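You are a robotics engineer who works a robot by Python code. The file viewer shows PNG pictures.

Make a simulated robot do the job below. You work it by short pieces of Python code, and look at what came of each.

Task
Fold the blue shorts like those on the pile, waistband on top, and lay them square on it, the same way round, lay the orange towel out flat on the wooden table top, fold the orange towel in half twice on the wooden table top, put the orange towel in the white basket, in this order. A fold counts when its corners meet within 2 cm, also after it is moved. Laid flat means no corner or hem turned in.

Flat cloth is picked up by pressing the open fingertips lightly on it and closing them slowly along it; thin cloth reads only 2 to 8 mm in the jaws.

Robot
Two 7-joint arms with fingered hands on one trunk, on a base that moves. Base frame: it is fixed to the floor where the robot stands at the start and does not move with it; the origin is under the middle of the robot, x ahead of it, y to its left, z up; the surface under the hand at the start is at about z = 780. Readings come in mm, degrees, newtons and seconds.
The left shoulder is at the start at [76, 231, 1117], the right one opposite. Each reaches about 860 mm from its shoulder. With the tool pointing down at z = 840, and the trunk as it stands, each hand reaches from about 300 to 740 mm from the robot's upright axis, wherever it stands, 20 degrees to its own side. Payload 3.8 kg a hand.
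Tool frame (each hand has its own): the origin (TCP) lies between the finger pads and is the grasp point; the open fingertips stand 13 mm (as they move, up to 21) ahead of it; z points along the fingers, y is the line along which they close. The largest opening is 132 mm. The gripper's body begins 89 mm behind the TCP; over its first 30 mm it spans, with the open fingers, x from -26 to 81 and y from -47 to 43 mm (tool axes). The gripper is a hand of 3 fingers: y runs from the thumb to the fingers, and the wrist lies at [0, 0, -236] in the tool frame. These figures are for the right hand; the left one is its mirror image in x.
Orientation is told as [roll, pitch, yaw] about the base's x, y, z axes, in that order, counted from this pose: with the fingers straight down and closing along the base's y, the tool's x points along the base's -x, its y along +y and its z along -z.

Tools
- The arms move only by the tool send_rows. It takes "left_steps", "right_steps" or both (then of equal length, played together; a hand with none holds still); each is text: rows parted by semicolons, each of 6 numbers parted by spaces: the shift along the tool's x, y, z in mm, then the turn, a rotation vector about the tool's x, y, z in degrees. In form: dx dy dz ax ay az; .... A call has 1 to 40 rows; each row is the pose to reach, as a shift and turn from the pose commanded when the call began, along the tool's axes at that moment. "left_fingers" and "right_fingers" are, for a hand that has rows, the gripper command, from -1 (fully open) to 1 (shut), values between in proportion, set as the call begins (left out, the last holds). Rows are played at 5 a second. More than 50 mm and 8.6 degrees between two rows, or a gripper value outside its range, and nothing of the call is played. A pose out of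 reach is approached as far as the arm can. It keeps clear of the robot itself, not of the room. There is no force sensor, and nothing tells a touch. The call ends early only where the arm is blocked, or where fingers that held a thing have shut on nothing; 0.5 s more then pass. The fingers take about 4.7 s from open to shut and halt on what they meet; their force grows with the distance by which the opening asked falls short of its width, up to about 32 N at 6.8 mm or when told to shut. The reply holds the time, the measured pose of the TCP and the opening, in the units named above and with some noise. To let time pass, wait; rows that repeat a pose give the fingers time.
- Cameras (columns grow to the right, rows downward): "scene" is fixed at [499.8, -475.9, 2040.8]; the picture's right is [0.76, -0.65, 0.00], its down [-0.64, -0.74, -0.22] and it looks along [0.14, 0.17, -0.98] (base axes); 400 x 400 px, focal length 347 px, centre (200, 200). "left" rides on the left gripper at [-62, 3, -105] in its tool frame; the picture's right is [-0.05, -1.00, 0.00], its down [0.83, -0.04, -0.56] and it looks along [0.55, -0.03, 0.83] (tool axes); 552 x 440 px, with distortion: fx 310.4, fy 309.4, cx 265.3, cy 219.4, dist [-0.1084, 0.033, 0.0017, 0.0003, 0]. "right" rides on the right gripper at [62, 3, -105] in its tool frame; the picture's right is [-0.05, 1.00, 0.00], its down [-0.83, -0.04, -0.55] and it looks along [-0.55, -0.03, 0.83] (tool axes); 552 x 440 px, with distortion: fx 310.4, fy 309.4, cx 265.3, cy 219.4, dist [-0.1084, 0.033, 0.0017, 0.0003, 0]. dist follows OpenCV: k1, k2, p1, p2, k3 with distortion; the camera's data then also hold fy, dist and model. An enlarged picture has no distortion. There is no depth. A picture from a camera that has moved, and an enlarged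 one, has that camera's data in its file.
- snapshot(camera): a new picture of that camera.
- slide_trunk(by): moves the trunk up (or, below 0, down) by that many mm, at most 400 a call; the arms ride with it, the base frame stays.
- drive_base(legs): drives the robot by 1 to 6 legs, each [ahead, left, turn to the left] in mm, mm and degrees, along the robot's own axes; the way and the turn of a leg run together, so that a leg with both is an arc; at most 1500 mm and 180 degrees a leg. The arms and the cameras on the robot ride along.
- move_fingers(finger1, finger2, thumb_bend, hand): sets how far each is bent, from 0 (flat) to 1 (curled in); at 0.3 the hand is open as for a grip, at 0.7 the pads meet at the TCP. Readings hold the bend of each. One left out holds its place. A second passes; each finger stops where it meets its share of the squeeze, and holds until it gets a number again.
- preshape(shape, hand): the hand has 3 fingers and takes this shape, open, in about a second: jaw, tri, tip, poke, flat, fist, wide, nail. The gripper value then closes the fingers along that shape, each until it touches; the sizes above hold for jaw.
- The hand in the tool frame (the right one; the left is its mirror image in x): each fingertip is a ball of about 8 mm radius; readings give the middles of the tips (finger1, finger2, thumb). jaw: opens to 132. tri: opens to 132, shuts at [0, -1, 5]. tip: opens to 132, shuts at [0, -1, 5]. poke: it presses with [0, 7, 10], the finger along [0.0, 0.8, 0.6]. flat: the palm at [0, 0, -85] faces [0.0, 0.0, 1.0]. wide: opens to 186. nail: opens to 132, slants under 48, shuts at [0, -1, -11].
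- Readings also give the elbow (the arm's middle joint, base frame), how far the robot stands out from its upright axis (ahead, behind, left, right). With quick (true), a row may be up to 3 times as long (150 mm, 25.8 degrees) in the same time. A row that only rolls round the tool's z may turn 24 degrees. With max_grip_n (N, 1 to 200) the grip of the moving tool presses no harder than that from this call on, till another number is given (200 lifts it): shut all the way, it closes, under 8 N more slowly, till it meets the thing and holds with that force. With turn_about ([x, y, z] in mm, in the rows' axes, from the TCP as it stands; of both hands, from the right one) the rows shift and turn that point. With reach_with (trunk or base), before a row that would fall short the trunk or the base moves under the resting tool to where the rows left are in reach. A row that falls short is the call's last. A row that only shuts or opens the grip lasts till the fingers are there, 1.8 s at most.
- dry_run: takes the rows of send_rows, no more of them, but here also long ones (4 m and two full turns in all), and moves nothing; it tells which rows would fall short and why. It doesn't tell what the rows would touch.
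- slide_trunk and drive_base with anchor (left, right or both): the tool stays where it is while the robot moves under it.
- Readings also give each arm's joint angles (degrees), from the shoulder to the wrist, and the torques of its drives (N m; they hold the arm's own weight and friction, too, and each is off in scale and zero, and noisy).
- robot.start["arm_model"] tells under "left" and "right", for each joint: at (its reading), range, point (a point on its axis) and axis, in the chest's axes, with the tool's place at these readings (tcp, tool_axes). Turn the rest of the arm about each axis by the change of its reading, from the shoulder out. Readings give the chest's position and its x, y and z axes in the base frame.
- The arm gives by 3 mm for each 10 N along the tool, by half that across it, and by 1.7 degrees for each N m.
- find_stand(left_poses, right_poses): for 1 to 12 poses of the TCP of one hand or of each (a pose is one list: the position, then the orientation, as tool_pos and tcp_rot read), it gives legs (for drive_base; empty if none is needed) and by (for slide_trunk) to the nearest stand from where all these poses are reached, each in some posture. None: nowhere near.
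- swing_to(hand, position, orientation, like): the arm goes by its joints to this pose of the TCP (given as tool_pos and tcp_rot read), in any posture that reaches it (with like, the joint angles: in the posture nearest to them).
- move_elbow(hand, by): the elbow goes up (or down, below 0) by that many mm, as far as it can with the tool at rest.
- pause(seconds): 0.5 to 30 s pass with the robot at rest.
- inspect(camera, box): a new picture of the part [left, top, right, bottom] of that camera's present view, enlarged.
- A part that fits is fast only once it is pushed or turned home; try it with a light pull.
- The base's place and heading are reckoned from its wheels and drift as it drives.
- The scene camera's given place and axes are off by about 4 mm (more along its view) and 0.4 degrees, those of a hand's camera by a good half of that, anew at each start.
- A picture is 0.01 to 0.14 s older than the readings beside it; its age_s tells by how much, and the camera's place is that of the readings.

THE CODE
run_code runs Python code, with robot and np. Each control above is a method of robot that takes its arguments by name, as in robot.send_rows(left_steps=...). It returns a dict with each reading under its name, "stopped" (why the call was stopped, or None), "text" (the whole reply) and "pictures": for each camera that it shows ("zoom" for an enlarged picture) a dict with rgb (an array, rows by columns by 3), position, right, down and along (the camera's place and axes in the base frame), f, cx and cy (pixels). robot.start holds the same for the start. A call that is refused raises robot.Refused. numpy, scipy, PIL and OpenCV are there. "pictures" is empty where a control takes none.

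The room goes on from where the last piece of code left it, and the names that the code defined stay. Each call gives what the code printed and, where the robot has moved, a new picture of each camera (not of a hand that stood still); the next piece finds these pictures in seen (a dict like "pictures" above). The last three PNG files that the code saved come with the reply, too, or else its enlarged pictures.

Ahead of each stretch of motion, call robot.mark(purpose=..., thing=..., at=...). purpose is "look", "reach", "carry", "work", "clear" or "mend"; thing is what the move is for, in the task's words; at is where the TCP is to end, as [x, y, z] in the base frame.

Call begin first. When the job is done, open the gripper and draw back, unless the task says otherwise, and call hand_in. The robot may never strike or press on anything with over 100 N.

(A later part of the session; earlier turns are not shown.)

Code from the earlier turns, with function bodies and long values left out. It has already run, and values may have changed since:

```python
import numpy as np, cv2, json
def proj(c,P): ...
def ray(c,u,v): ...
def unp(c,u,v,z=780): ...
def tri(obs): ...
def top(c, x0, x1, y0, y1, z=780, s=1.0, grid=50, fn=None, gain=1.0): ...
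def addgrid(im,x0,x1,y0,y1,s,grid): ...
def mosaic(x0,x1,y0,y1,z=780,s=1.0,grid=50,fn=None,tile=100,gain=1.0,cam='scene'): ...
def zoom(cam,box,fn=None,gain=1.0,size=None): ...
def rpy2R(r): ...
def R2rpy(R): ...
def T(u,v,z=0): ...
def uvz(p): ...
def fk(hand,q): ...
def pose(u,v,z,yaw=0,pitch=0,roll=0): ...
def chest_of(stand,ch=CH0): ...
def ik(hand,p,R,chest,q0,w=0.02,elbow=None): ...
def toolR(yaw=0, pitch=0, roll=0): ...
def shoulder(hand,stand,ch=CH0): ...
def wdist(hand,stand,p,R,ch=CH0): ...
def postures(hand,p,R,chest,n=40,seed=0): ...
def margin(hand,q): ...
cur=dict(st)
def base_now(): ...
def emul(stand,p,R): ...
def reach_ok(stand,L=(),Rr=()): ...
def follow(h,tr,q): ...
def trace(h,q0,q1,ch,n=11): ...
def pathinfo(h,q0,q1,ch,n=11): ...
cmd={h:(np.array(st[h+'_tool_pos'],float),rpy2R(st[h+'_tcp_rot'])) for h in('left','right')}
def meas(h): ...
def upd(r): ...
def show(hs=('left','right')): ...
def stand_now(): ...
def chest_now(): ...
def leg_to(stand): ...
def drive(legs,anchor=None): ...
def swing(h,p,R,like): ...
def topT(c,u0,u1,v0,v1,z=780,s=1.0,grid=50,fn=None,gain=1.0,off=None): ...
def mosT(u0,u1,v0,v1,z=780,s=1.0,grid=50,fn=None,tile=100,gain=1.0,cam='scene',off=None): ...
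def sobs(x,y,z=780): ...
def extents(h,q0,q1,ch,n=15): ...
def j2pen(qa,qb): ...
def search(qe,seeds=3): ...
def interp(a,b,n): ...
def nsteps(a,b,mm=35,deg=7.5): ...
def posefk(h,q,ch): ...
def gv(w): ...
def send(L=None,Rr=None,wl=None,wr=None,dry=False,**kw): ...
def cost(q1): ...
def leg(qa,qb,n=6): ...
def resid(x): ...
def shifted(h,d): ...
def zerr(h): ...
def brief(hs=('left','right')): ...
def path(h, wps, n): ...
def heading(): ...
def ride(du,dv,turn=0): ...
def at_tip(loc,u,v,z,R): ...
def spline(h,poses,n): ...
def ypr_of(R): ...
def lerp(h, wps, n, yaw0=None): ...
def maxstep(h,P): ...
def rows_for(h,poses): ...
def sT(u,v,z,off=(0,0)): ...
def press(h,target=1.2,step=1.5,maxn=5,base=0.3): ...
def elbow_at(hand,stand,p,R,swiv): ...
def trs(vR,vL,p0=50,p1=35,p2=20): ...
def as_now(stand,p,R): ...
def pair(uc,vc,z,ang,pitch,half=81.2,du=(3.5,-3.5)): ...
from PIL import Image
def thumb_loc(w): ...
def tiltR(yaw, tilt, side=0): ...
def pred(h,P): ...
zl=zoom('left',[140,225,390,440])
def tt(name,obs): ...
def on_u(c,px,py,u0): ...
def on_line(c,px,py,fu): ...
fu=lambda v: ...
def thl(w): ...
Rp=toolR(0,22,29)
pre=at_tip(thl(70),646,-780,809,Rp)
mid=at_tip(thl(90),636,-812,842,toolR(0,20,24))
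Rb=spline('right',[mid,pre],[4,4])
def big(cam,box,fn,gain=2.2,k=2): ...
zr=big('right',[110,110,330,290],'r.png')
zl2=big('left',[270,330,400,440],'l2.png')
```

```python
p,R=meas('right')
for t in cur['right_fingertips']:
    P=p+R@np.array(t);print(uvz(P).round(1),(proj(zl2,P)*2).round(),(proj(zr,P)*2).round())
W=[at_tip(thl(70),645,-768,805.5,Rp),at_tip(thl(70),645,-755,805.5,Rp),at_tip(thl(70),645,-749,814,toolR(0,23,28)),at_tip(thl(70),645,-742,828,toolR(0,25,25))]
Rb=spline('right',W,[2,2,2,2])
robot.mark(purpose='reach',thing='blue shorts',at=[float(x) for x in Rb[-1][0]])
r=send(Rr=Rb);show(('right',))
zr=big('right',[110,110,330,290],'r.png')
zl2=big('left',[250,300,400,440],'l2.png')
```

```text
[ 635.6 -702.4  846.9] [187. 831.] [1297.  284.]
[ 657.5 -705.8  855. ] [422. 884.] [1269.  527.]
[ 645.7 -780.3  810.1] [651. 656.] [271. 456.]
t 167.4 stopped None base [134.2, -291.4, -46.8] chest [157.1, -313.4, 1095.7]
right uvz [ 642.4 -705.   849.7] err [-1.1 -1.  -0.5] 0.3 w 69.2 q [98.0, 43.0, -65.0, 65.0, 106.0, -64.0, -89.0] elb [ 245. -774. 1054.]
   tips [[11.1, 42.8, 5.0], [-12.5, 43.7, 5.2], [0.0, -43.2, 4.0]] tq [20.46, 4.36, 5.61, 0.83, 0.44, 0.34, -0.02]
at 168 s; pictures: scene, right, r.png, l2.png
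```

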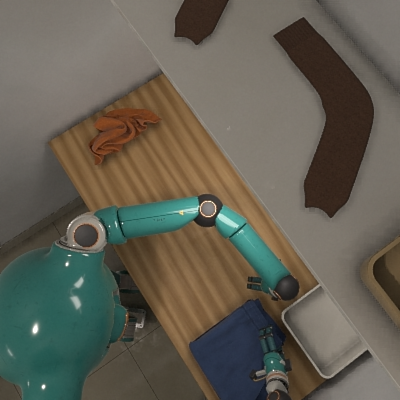

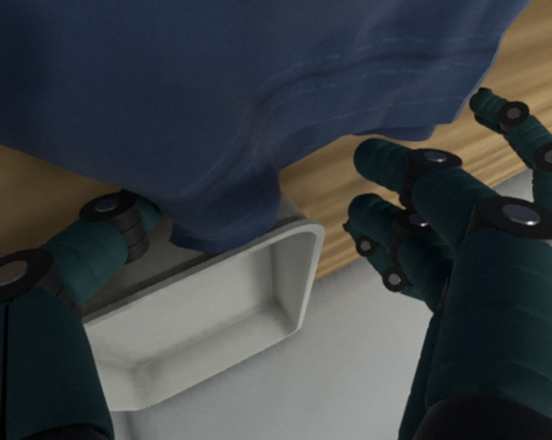

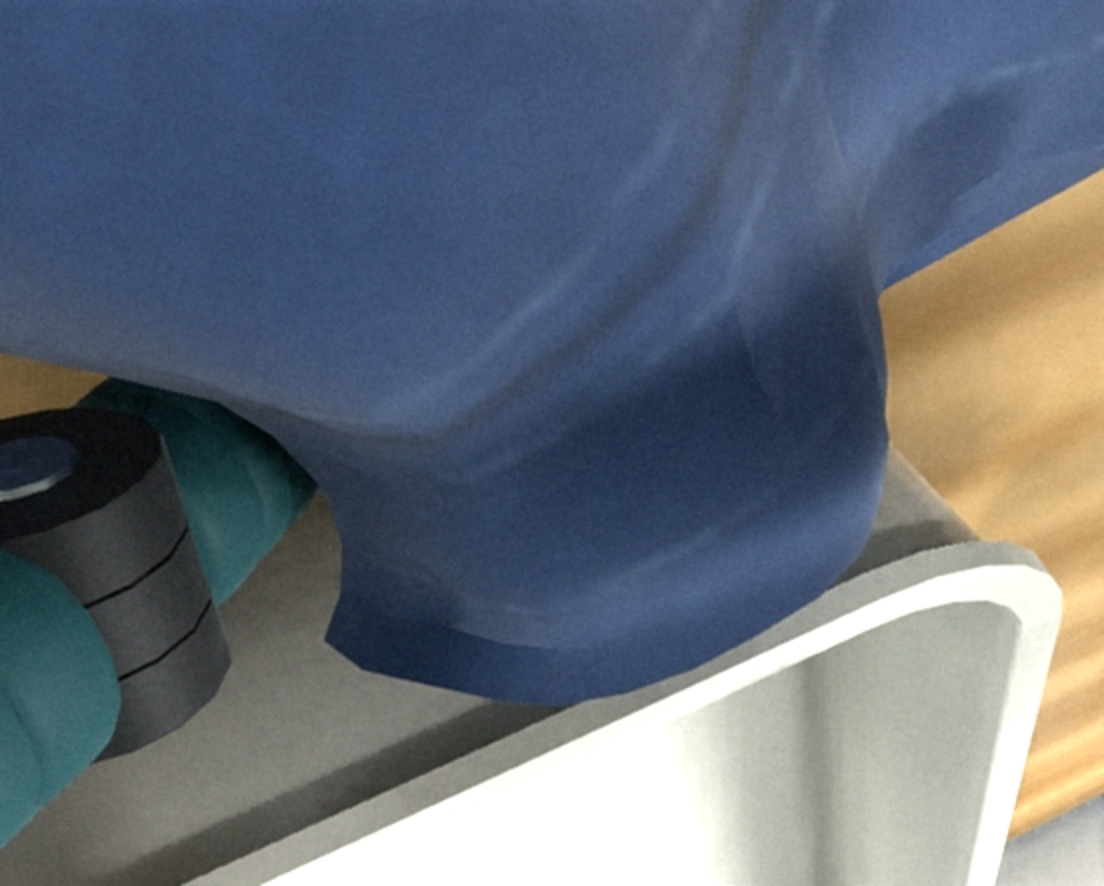

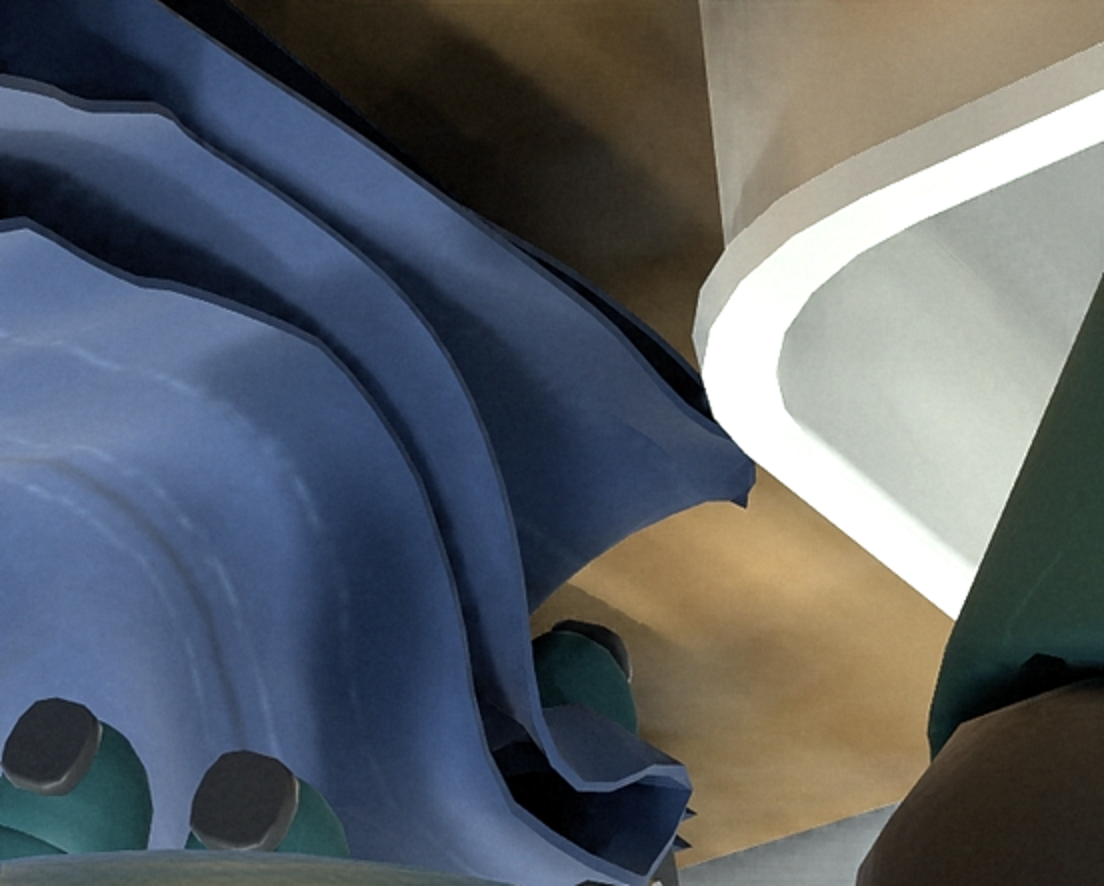

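```python
tt('tip',[(zr,327/2,641/2),(zl2,690/2,790/2)])
tt('low',[(zl2,752/2,475/2),sT(681,-731,825,(5,2))])
p,R=meas('right')
for t in cur['right_fingertips']:
    P=p+R@np.array(t);print(uvz(P).round(1),(proj(zl2,P)*2).round(),(proj(zr,P)*2).round())
print('L1',[on_u(zl2,x/2,y/2,664) for x,y in [(25,222),(140,280),(320,340),(425,490),(470,680),(515,800),(640,880)]])
print('L2',[on_u(zl2,x/2,y/2,u) for x,y,u in [(160,105,676),(350,245,675),(480,420,672),(530,620,668),(545,740,666),(585,785,666),(685,770,666)]])
mosT(560,720,-820,-560,z=830,s=4,fn='a.png',gain=2.0,tile=50,grid=20);
```

```text
tip [ 660.9 -745.5  835.9] [1. 1.]
low [ 686.2 -731.9  810.8] [1.5 1.5]
[ 634.5 -662.3  859.3] [ 64. 864.] [1301.  282.]
[ 656.  -665.6  868.5] [258. 931.] [1272.  525.]
[ 644.1 -742.7  828.3] [558. 759.] [274. 455.]
L1 [[664.0, -622.0, 823.0], [664.0, -639.0, 821.0], [664.0, -670.0, 813.0], [664.0, -688.0, 823.0], [664.0, -693.0, 841.0], [664.0, -699.0, 851.0], [664.0, -722.0, 851.0]]
L2 [[676.0, -628.0, 811.0], [675.0, -662.0, 810.0], [672.0, -689.0, 817.0], [668.0, -700.0, 833.0], [666.0, -703.0, 844.0], [666.0, -710.0, 846.0], [666.0, -734.0, 838.0]]
at 168 s; pictures: a.png
```

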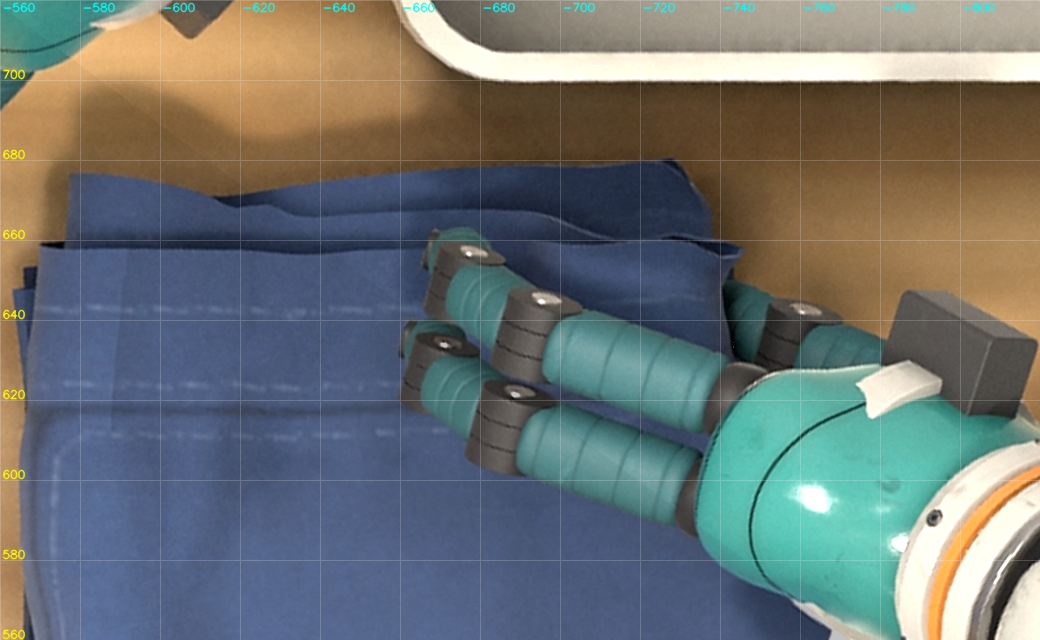

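```python
Rb=[]
n=13
for i in range(1,n+1):
    f=i/n; w=max(6,70-28*0.2*i)
    Rb.append(at_tip(thl(w),645,-742+5*min(1,f*2),828+9*min(1,f*2),toolR(0,25+2*f,25)))
print(uvz(Rb[-1][0]).round(),uvz(Rb[-1][0]-236*Rb[-1][1][:,2]).round())
robot.mark(purpose='reach',thing='blue shorts',at=[float(x) for x in Rb[-1][0]])
r=send(Rr=Rb,wr=0);show(('right',))
zr=big('right',[150,90,390,290],'r.png')
zl2=big('left',[220,290,400,440],'l2.png')
```

```text
[ 643. -728.  846.] [ 536. -817. 1036.]
t 170.6 stopped None base [134.2, -291.4, -46.8] chest [157.1, -313.4, 1095.7]
right uvz [ 642.6 -729.   845.5] err [-0.8 -1.  -0.1] 0.2 w 0.0 q [96.0, 44.0, -64.0, 62.0, 106.0, -63.0, -93.0] elb [ 239. -777. 1048.]
   tips [[11.8, 7.1, 7.1], [-12.0, 6.9, 7.3], [0.4, -11.0, 5.8]] tq [21.11, 4.15, 5.46, 0.54, 0.35, 0.35, -0.04]
at 171 s; pictures: scene, right, r.png, l2.png
```

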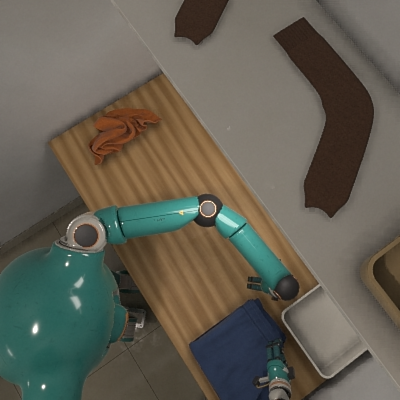

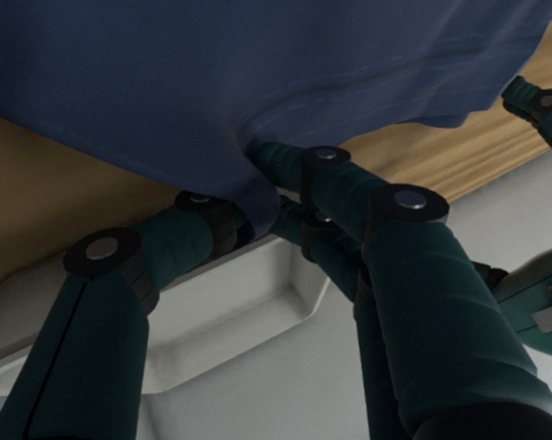

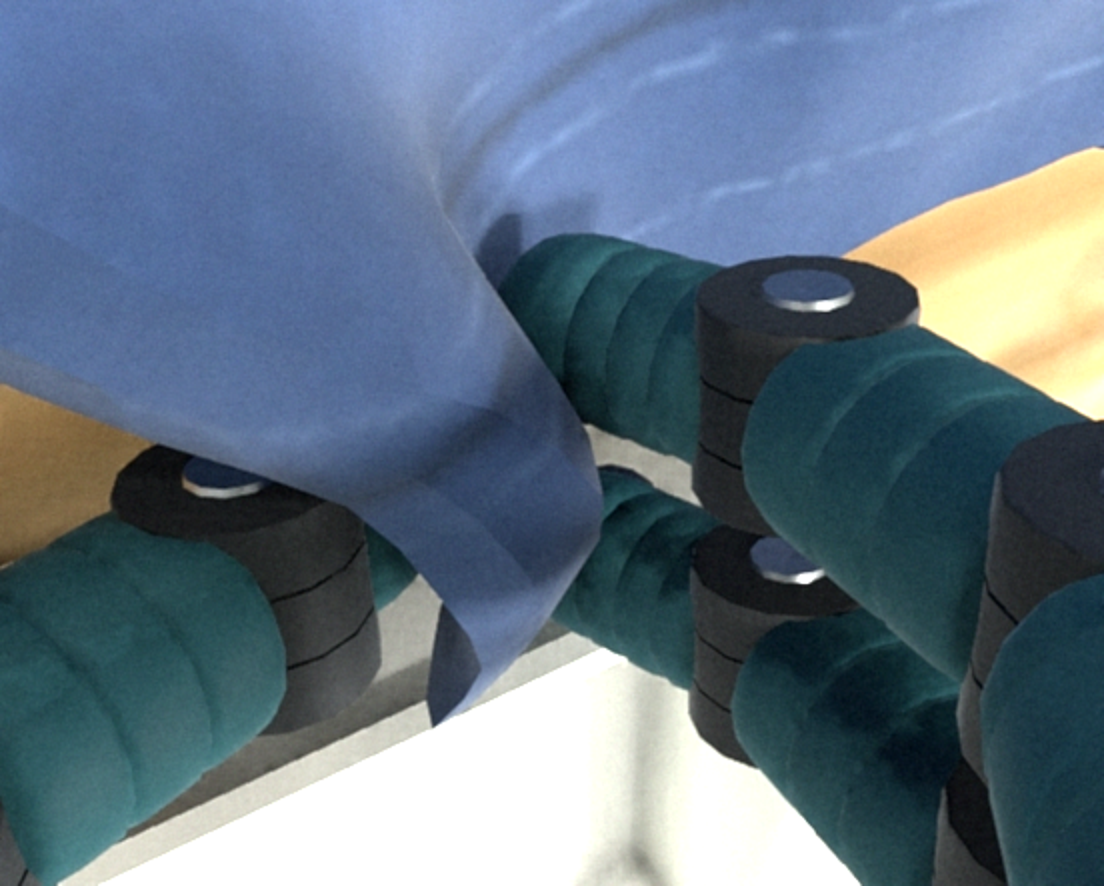

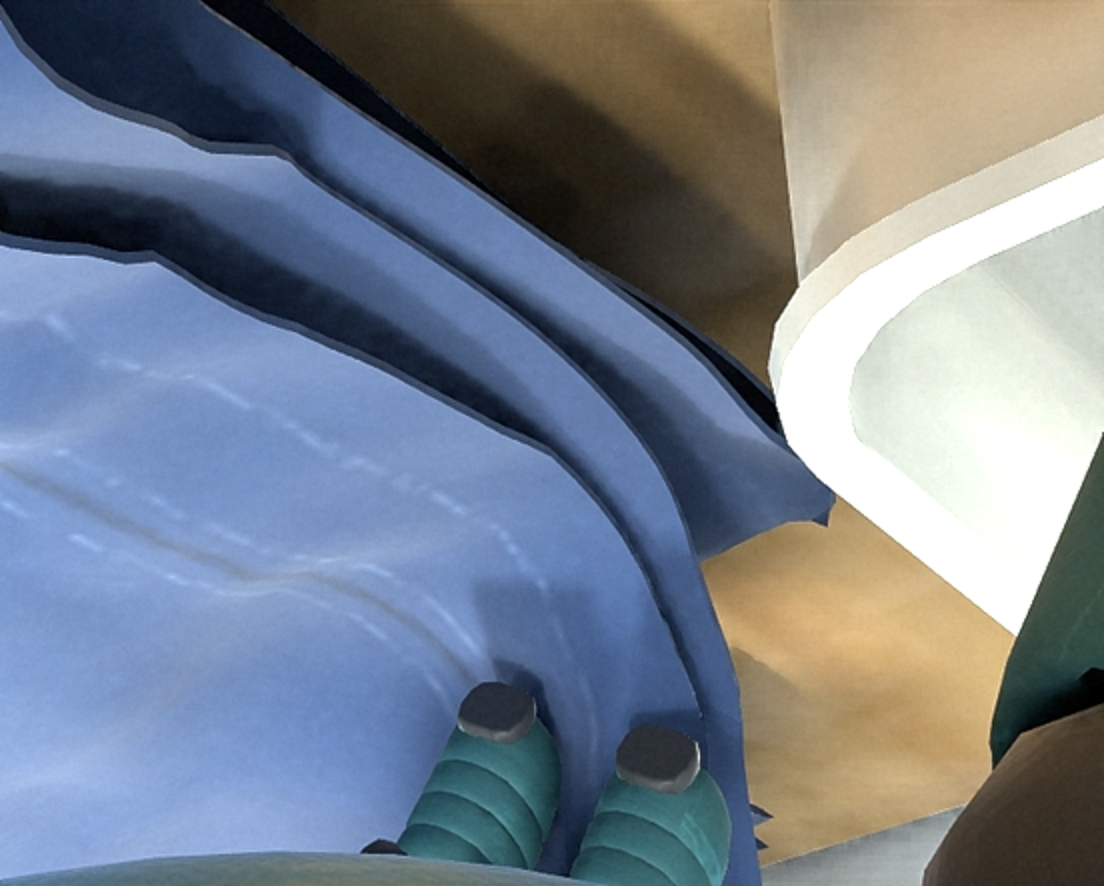

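```python
Rb=lerp('right',[(672,-720,840,0,28,27)],[5])
pred('right',Rb)
robot.mark(purpose='work',thing='blue shorts',at=[float(x) for x in Rb[-1][0]])
r=send(Rr=Rb);show(('right',))
mosT(380,720,-890,-550,z=820,s=3,fn='a.png',gain=2.0,tile=70,grid=20)
zl2=big('left',[220,290,400,440],'l2.png')
```

```text
right [ 649. -726.  844.] [ 96.  42. -63.  60. 106. -63. -94.] 0.0 elb [ 246. -773. 1046.]
right [ 655. -725.  843.] [ 97.  41. -63.  58. 107. -63. -94.] 0.0 elb [ 251. -769. 1045.]
right [ 661. -723.  842.] [ 97.  40. -63.  56. 107. -63. -95.] 0.0 elb [ 257. -765. 1044.]
right [ 666. -722.  841.] [ 97.  39. -63.  54. 107. -63. -96.] 0.0 elb [ 262. -760. 1043.]
right [ 672. -720.  840.] [ 97.  37. -63.  52. 108. -63. -97.] 0.0 elb [ 268. -756. 1042.]
right [ 672. -720.  840.] [ 97.  37. -63.  52. 108. -63. -97.] 0.0 elb [ 268. -756. 1042.]
t 172.5 stopped None base [134.2, -291.4, -46.8] chest [157.2, -313.4, 1095.7]
right uvz [ 670.9 -720.4  839.8] err [-1.1 -0.4 -0.2] 0.2 w 0.0 q [97.0, 38.0, -62.0, 53.0, 107.0, -63.0, -96.0] elb [ 267. -757. 1041.]
   tips [[12.2, 4.7, 5.2], [-12.4, 6.2, 5.8], [0.1, -7.2, 4.3]] tq [21.89, 4.39, 5.12, 1.12, 0.3, 0.56, 0.05]
at 173 s; pictures: scene, right, a.png, l2.png
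```

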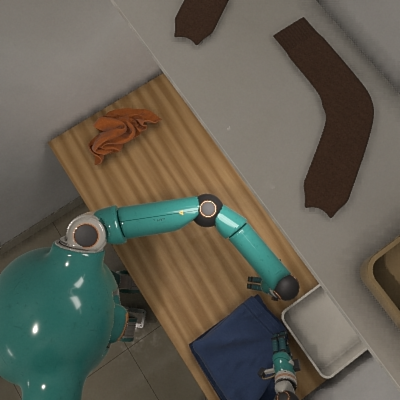

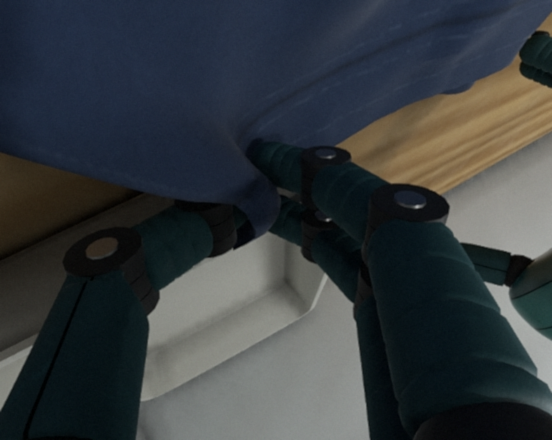

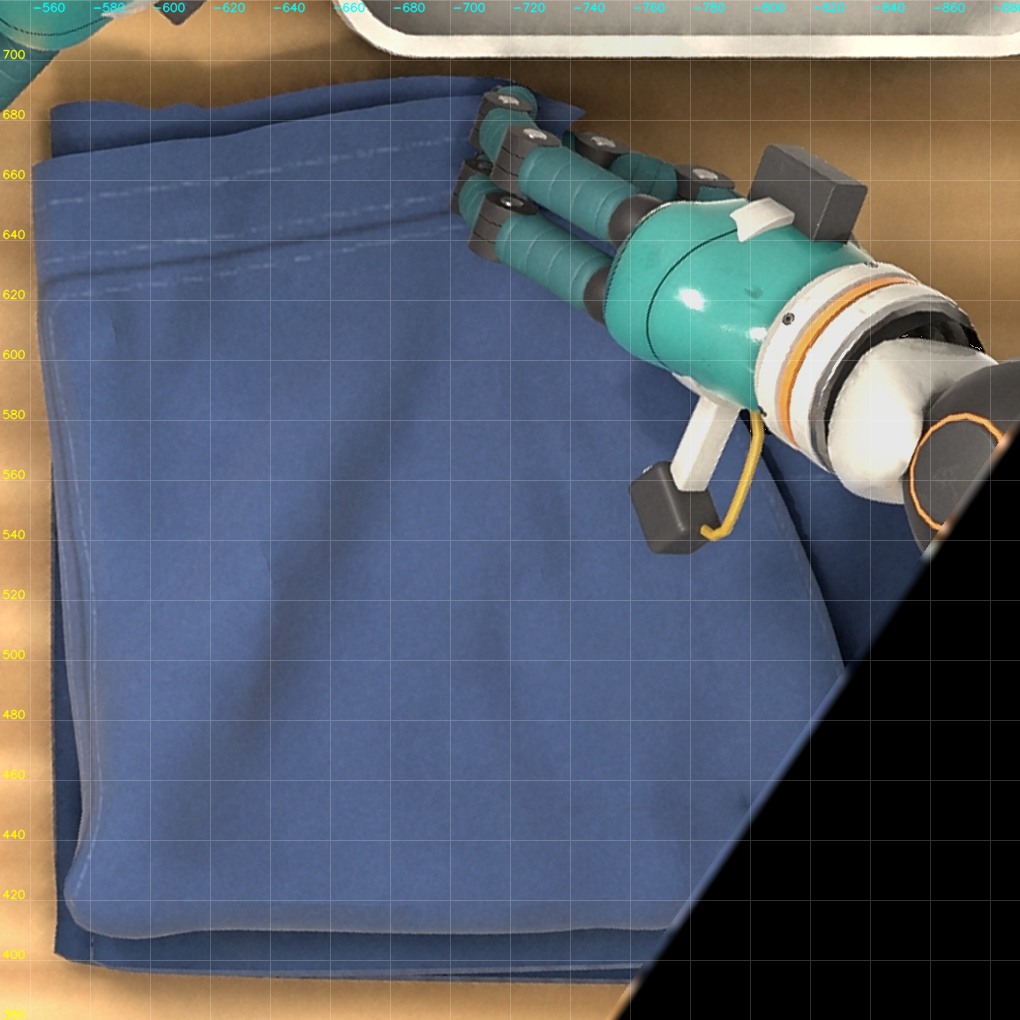

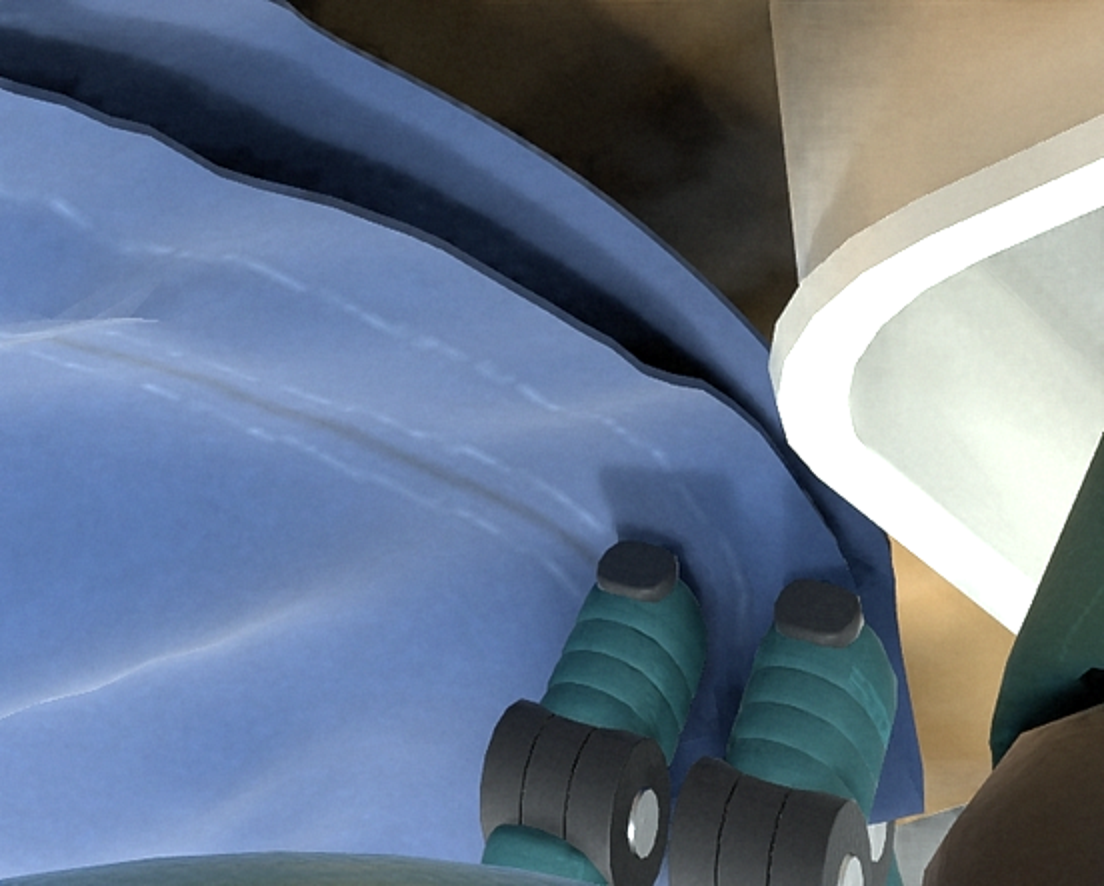

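```python
zl=big('left',[140,215,390,440],'l.png',gain=2.4)
zl2=big('left',[290,330,380,420],'l2.png',gain=3.2)
mosT(620,715,-790,-680,z=820,s=9,fn='a.png',gain=2.6,tile=40,grid=10);
```

```text
at 173 s; pictures: l.png, l2.png, a.png
```

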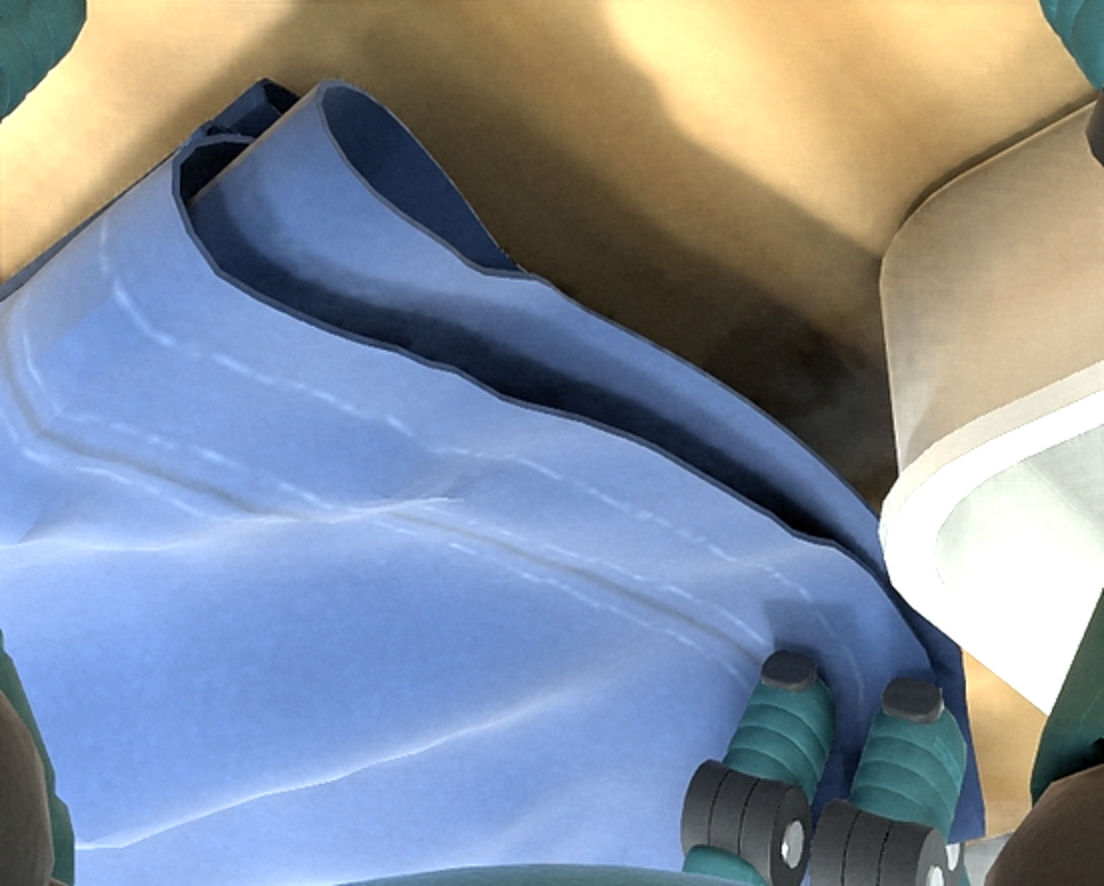

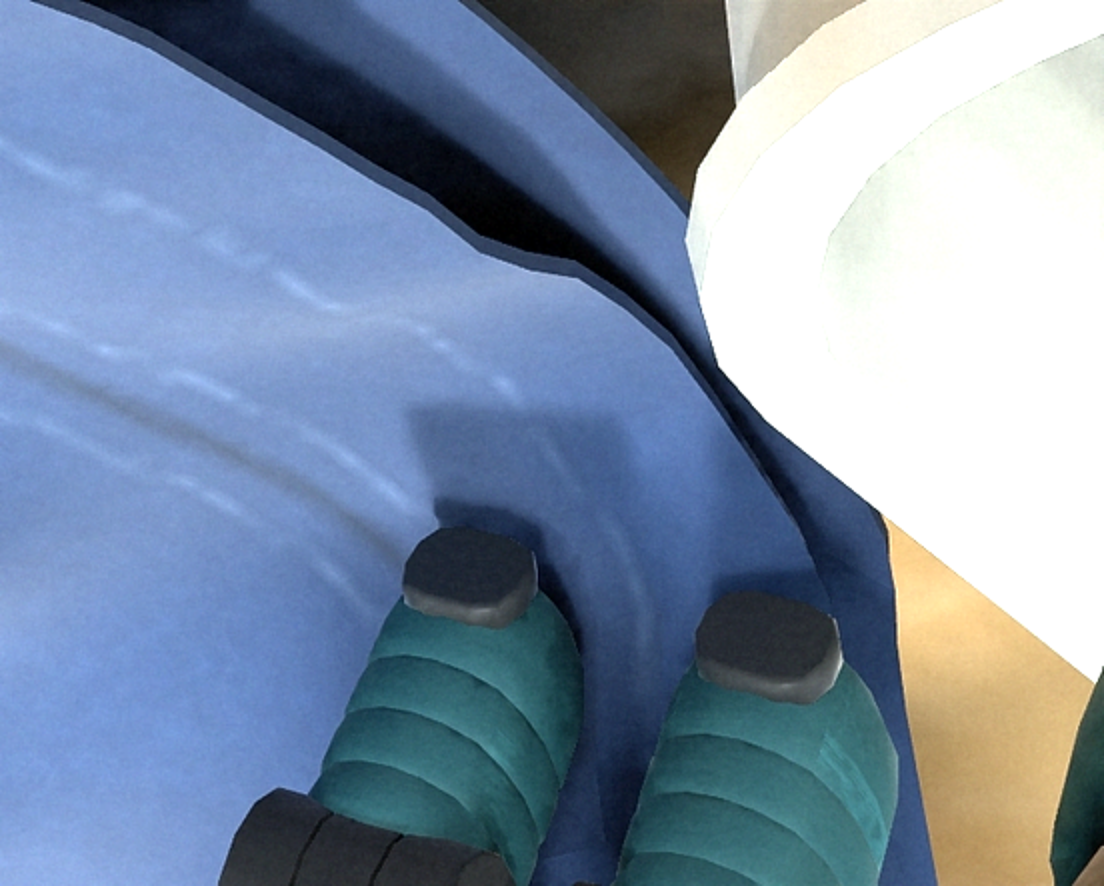

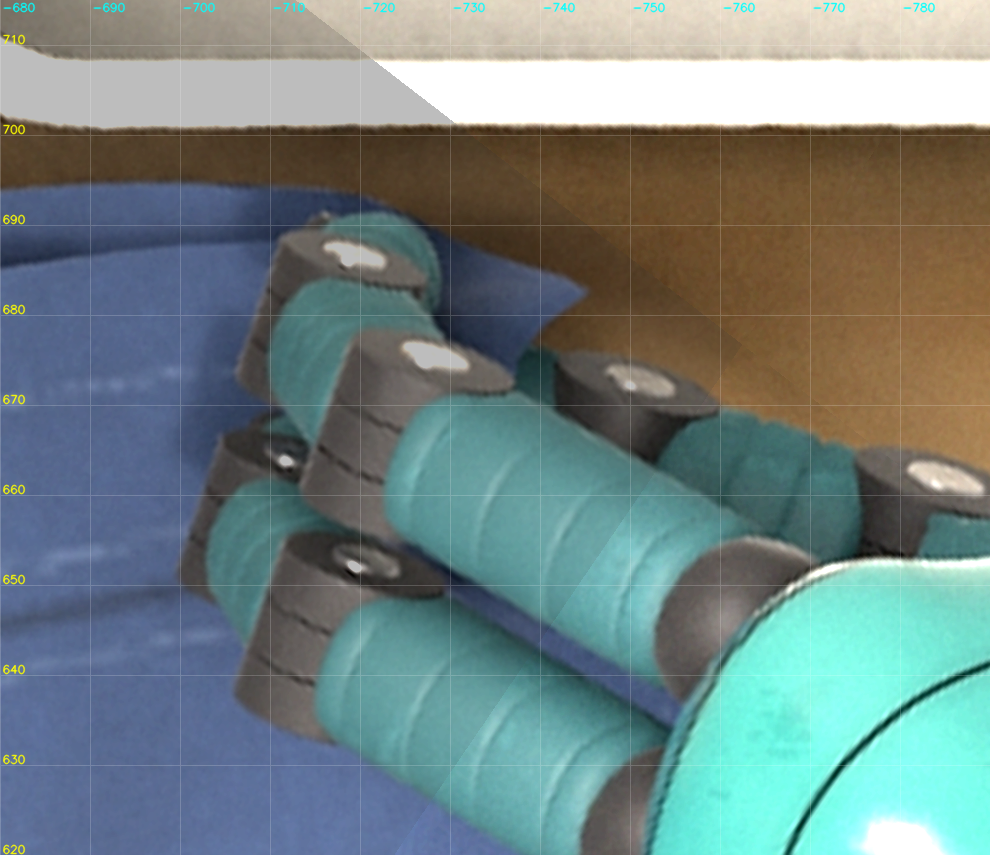

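```python
Rb=lerp('right',[(670,-706,833,0,26,28),(665,-706,825,0,24,30)],[3,2])
robot.mark(purpose='work',thing='blue shorts',at=[float(x) for x in Rb[-1][0]])
r=send(Rr=Rb);show(('right',))
mosT(380,720,-890,-550,z=820,s=3,fn='a.png',gain=2.0,tile=70,grid=20)
zl=big('left',[140,215,390,440],'l.png',gain=2.4)
```

```text
t 173.8 stopped None base [134.2, -291.4, -46.8] chest [157.2, -313.5, 1095.7]
right uvz [ 664.7 -706.5  825.1] err [-0.3 -0.5  0.1] 0.2 w 0.0 q [97.0, 35.0, -62.0, 48.0, 109.0, -68.0, -98.0] elb [ 278. -746. 1034.]
   tips [[12.2, 4.7, 5.2], [-12.4, 6.2, 5.8], [0.1, -7.2, 4.3]] tq [21.89, 3.72, 4.52, 1.06, 0.43, 0.12, -0.04]
at 174 s; pictures: scene, right, a.png, l.png
```

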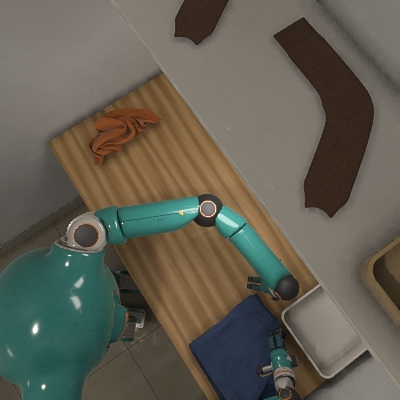

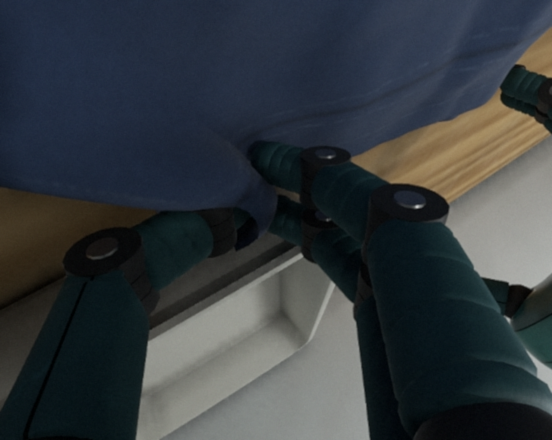

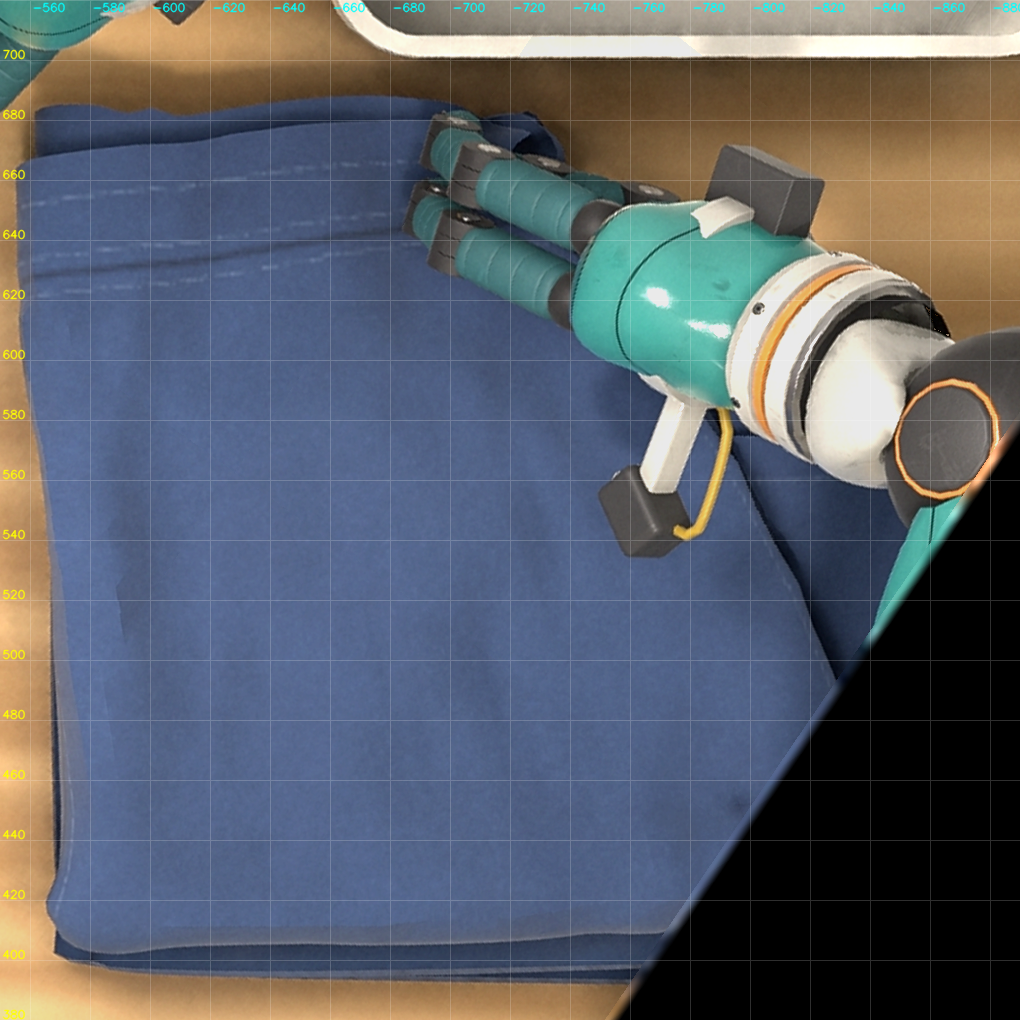

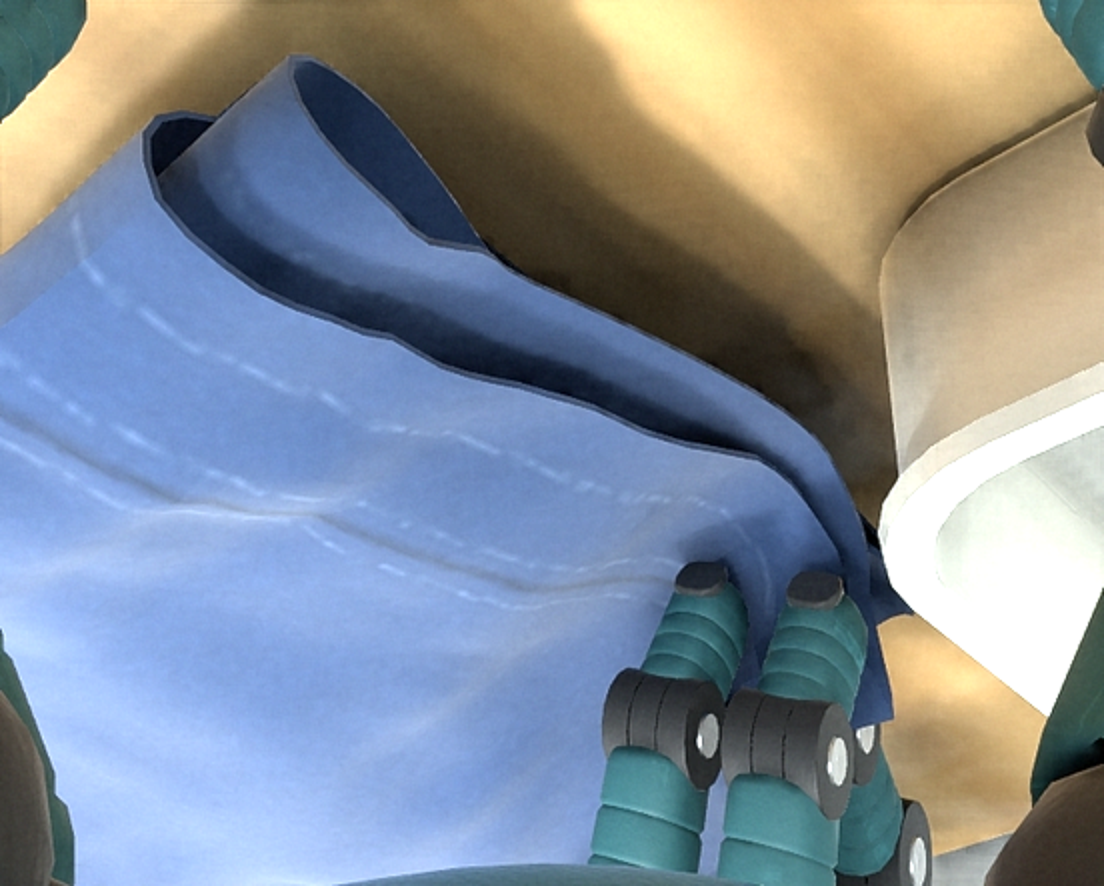

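```python
p,R=cmd['right']
def fl(w): return np.array([0,w/2+7.5,4.8])
f0=uvz(p+R@np.array([0,5.5,5.5]));print(f0)
Rb=[(p,R)]
n=9
for i in range(1,n+1):
    f=i/n;w=min(48,28*0.2*i)
    Rb.append(at_tip(fl(w-3*(1-f)),f0[0],f0[1],f0[2]-1.5*min(1,2*f),toolR(0,24-6*f,30-25*f**0.6)))
for p_,R_ in Rb[::2]: print(uvz(p_).round(1),np.round(ypr_of(R_)))
print([uvz(p_+R_@thl(min(48,5.6*i))).round().tolist() for i,(p_,R_) in enumerate(Rb)])
last=Rb[-1]
up=interp(last,(last[0]+T(-6,-8,30),last[1]),2)+interp((last[0]+T(-6,-8,30),last[1]),(last[0]+T(-70,-50,75),toolR(0,18,12)),3)
print(maxstep('right',Rb+up));pred('right',Rb+up)
```

```text
[ 667.23705154 -698.72461027  823.39865534]
[ 665. -706.  825.] [ 0. 24. 30.]
[ 665.4 -711.5  822.8] [-0. 23. 20.]
[ 665.5 -717.1  821.9] [ 0. 21. 15.]
[ 665.6 -722.9  822. ] [ 0. 20. 10.]
[ 665.7 -728.8  822.9] [ 0. 19.  7.]
[[666.0, -712.0, 817.0], [667.0, -718.0, 815.0], [667.0, -724.0, 814.0], [667.0, -730.0, 813.0], [667.0, -735.0, 813.0], [667.0, -741.0, 813.0], [667.0, -747.0, 813.0], [667.0, -753.0, 814.0], [667.0, -759.0, 815.0], [667.0, -763.0, 817.0]]
(np.float64(29.6), np.float64(6.7))
right [ 665. -706.  825.] [ 97.  34. -62.  48. 109. -68. -99.] 0.0 elb [ 279. -746. 1034.]
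right [ 665. -711.  823.] [ 99.  36. -67.  54. 101. -65. -92.] 0.0 elb [ 278. -749. 1048.]
right [ 665. -717.  822.] [101.  36. -69.  56.  98. -65. -90.] 0.0 elb [ 282. -748. 1057.]
right [ 666. -723.  822.] [103.  35. -72.  56.  95. -66. -88.] 0.0 elb [ 287. -745. 1064.]
right [ 666. -729.  823.] [104.  35. -73.  56.  92. -67. -87.] 0.0 elb [ 292. -741. 1070.]
right [ 663. -735.  839.] [106.  36. -74.  57.  92. -68. -87.] 0.0 elb [ 291. -743. 1081.]
right [ 638. -753.  869.] [106.  42. -72.  61.  95. -71. -88.] 0.0 elb [ 267. -764. 1094.]
right [ 596. -781.  899.] [105.  50. -68.  66. 101. -75. -91.] 0.0 elb [ 226. -789. 1104.]
right [ 596. -781.  899.] [105.  50. -68.  66. 101. -75. -91.] 0.0 elb [ 226. -789. 1104.]
at 174 s; pictures: none, as the robot has not moved
```

```python
Rb=[(p,R)]
for i in range(1,n+1):
    f=i/n;w=min(48,28*0.2*i)
    Rb.append(at_tip(fl(w-3*(1-f)),f0[0],f0[1],f0[2]+1.5*min(1,2*f),toolR(0,24-6*f,30-25*f**0.6)))
last=Rb[-1]
up=interp(last,(last[0]+T(-4,-8,28),last[1]),2)+interp((last[0]+T(-4,-8,28),last[1]),(last[0]+T(-90,-55,70),toolR(0,18,12)),3)
robot.mark(purpose='clear',thing='blue shorts',at=[float(x) for x in up[-1][0]])
r=send(Rr=Rb+up,wr=48);show(('right',))
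mosT(380,720,-890,-540,z=820,s=3,fn='a.png',gain=2.0,tile=70,grid=20)
zl=big('left',[140,215,390,440],'l.png',gain=2.4)
mosT(620,715,-790,-680,z=820,s=9,fn='b.png',gain=2.6,tile=40,grid=10);
```

```text
t 177.9 stopped None base [134.2, -291.4, -46.8] chest [157.4, -313.8, 1094.8]
right uvz [ 574.8 -785.9  897.5] err [-1.  -0.4  0.8] 0.2 w 49.0 q [105.0, 55.0, -70.0, 71.0, 103.0, -74.0, -90.0] elb [ 205. -800. 1109.]
   tips [[12.1, 31.9, 3.6], [-11.8, 31.9, 5.3], [-0.3, -32.8, 3.7]] tq [18.89, 3.62, 5.49, -0.32, 0.27, 0.2, -0.05]
at 178 s; pictures: scene, right, a.png, l.png, b.png
```

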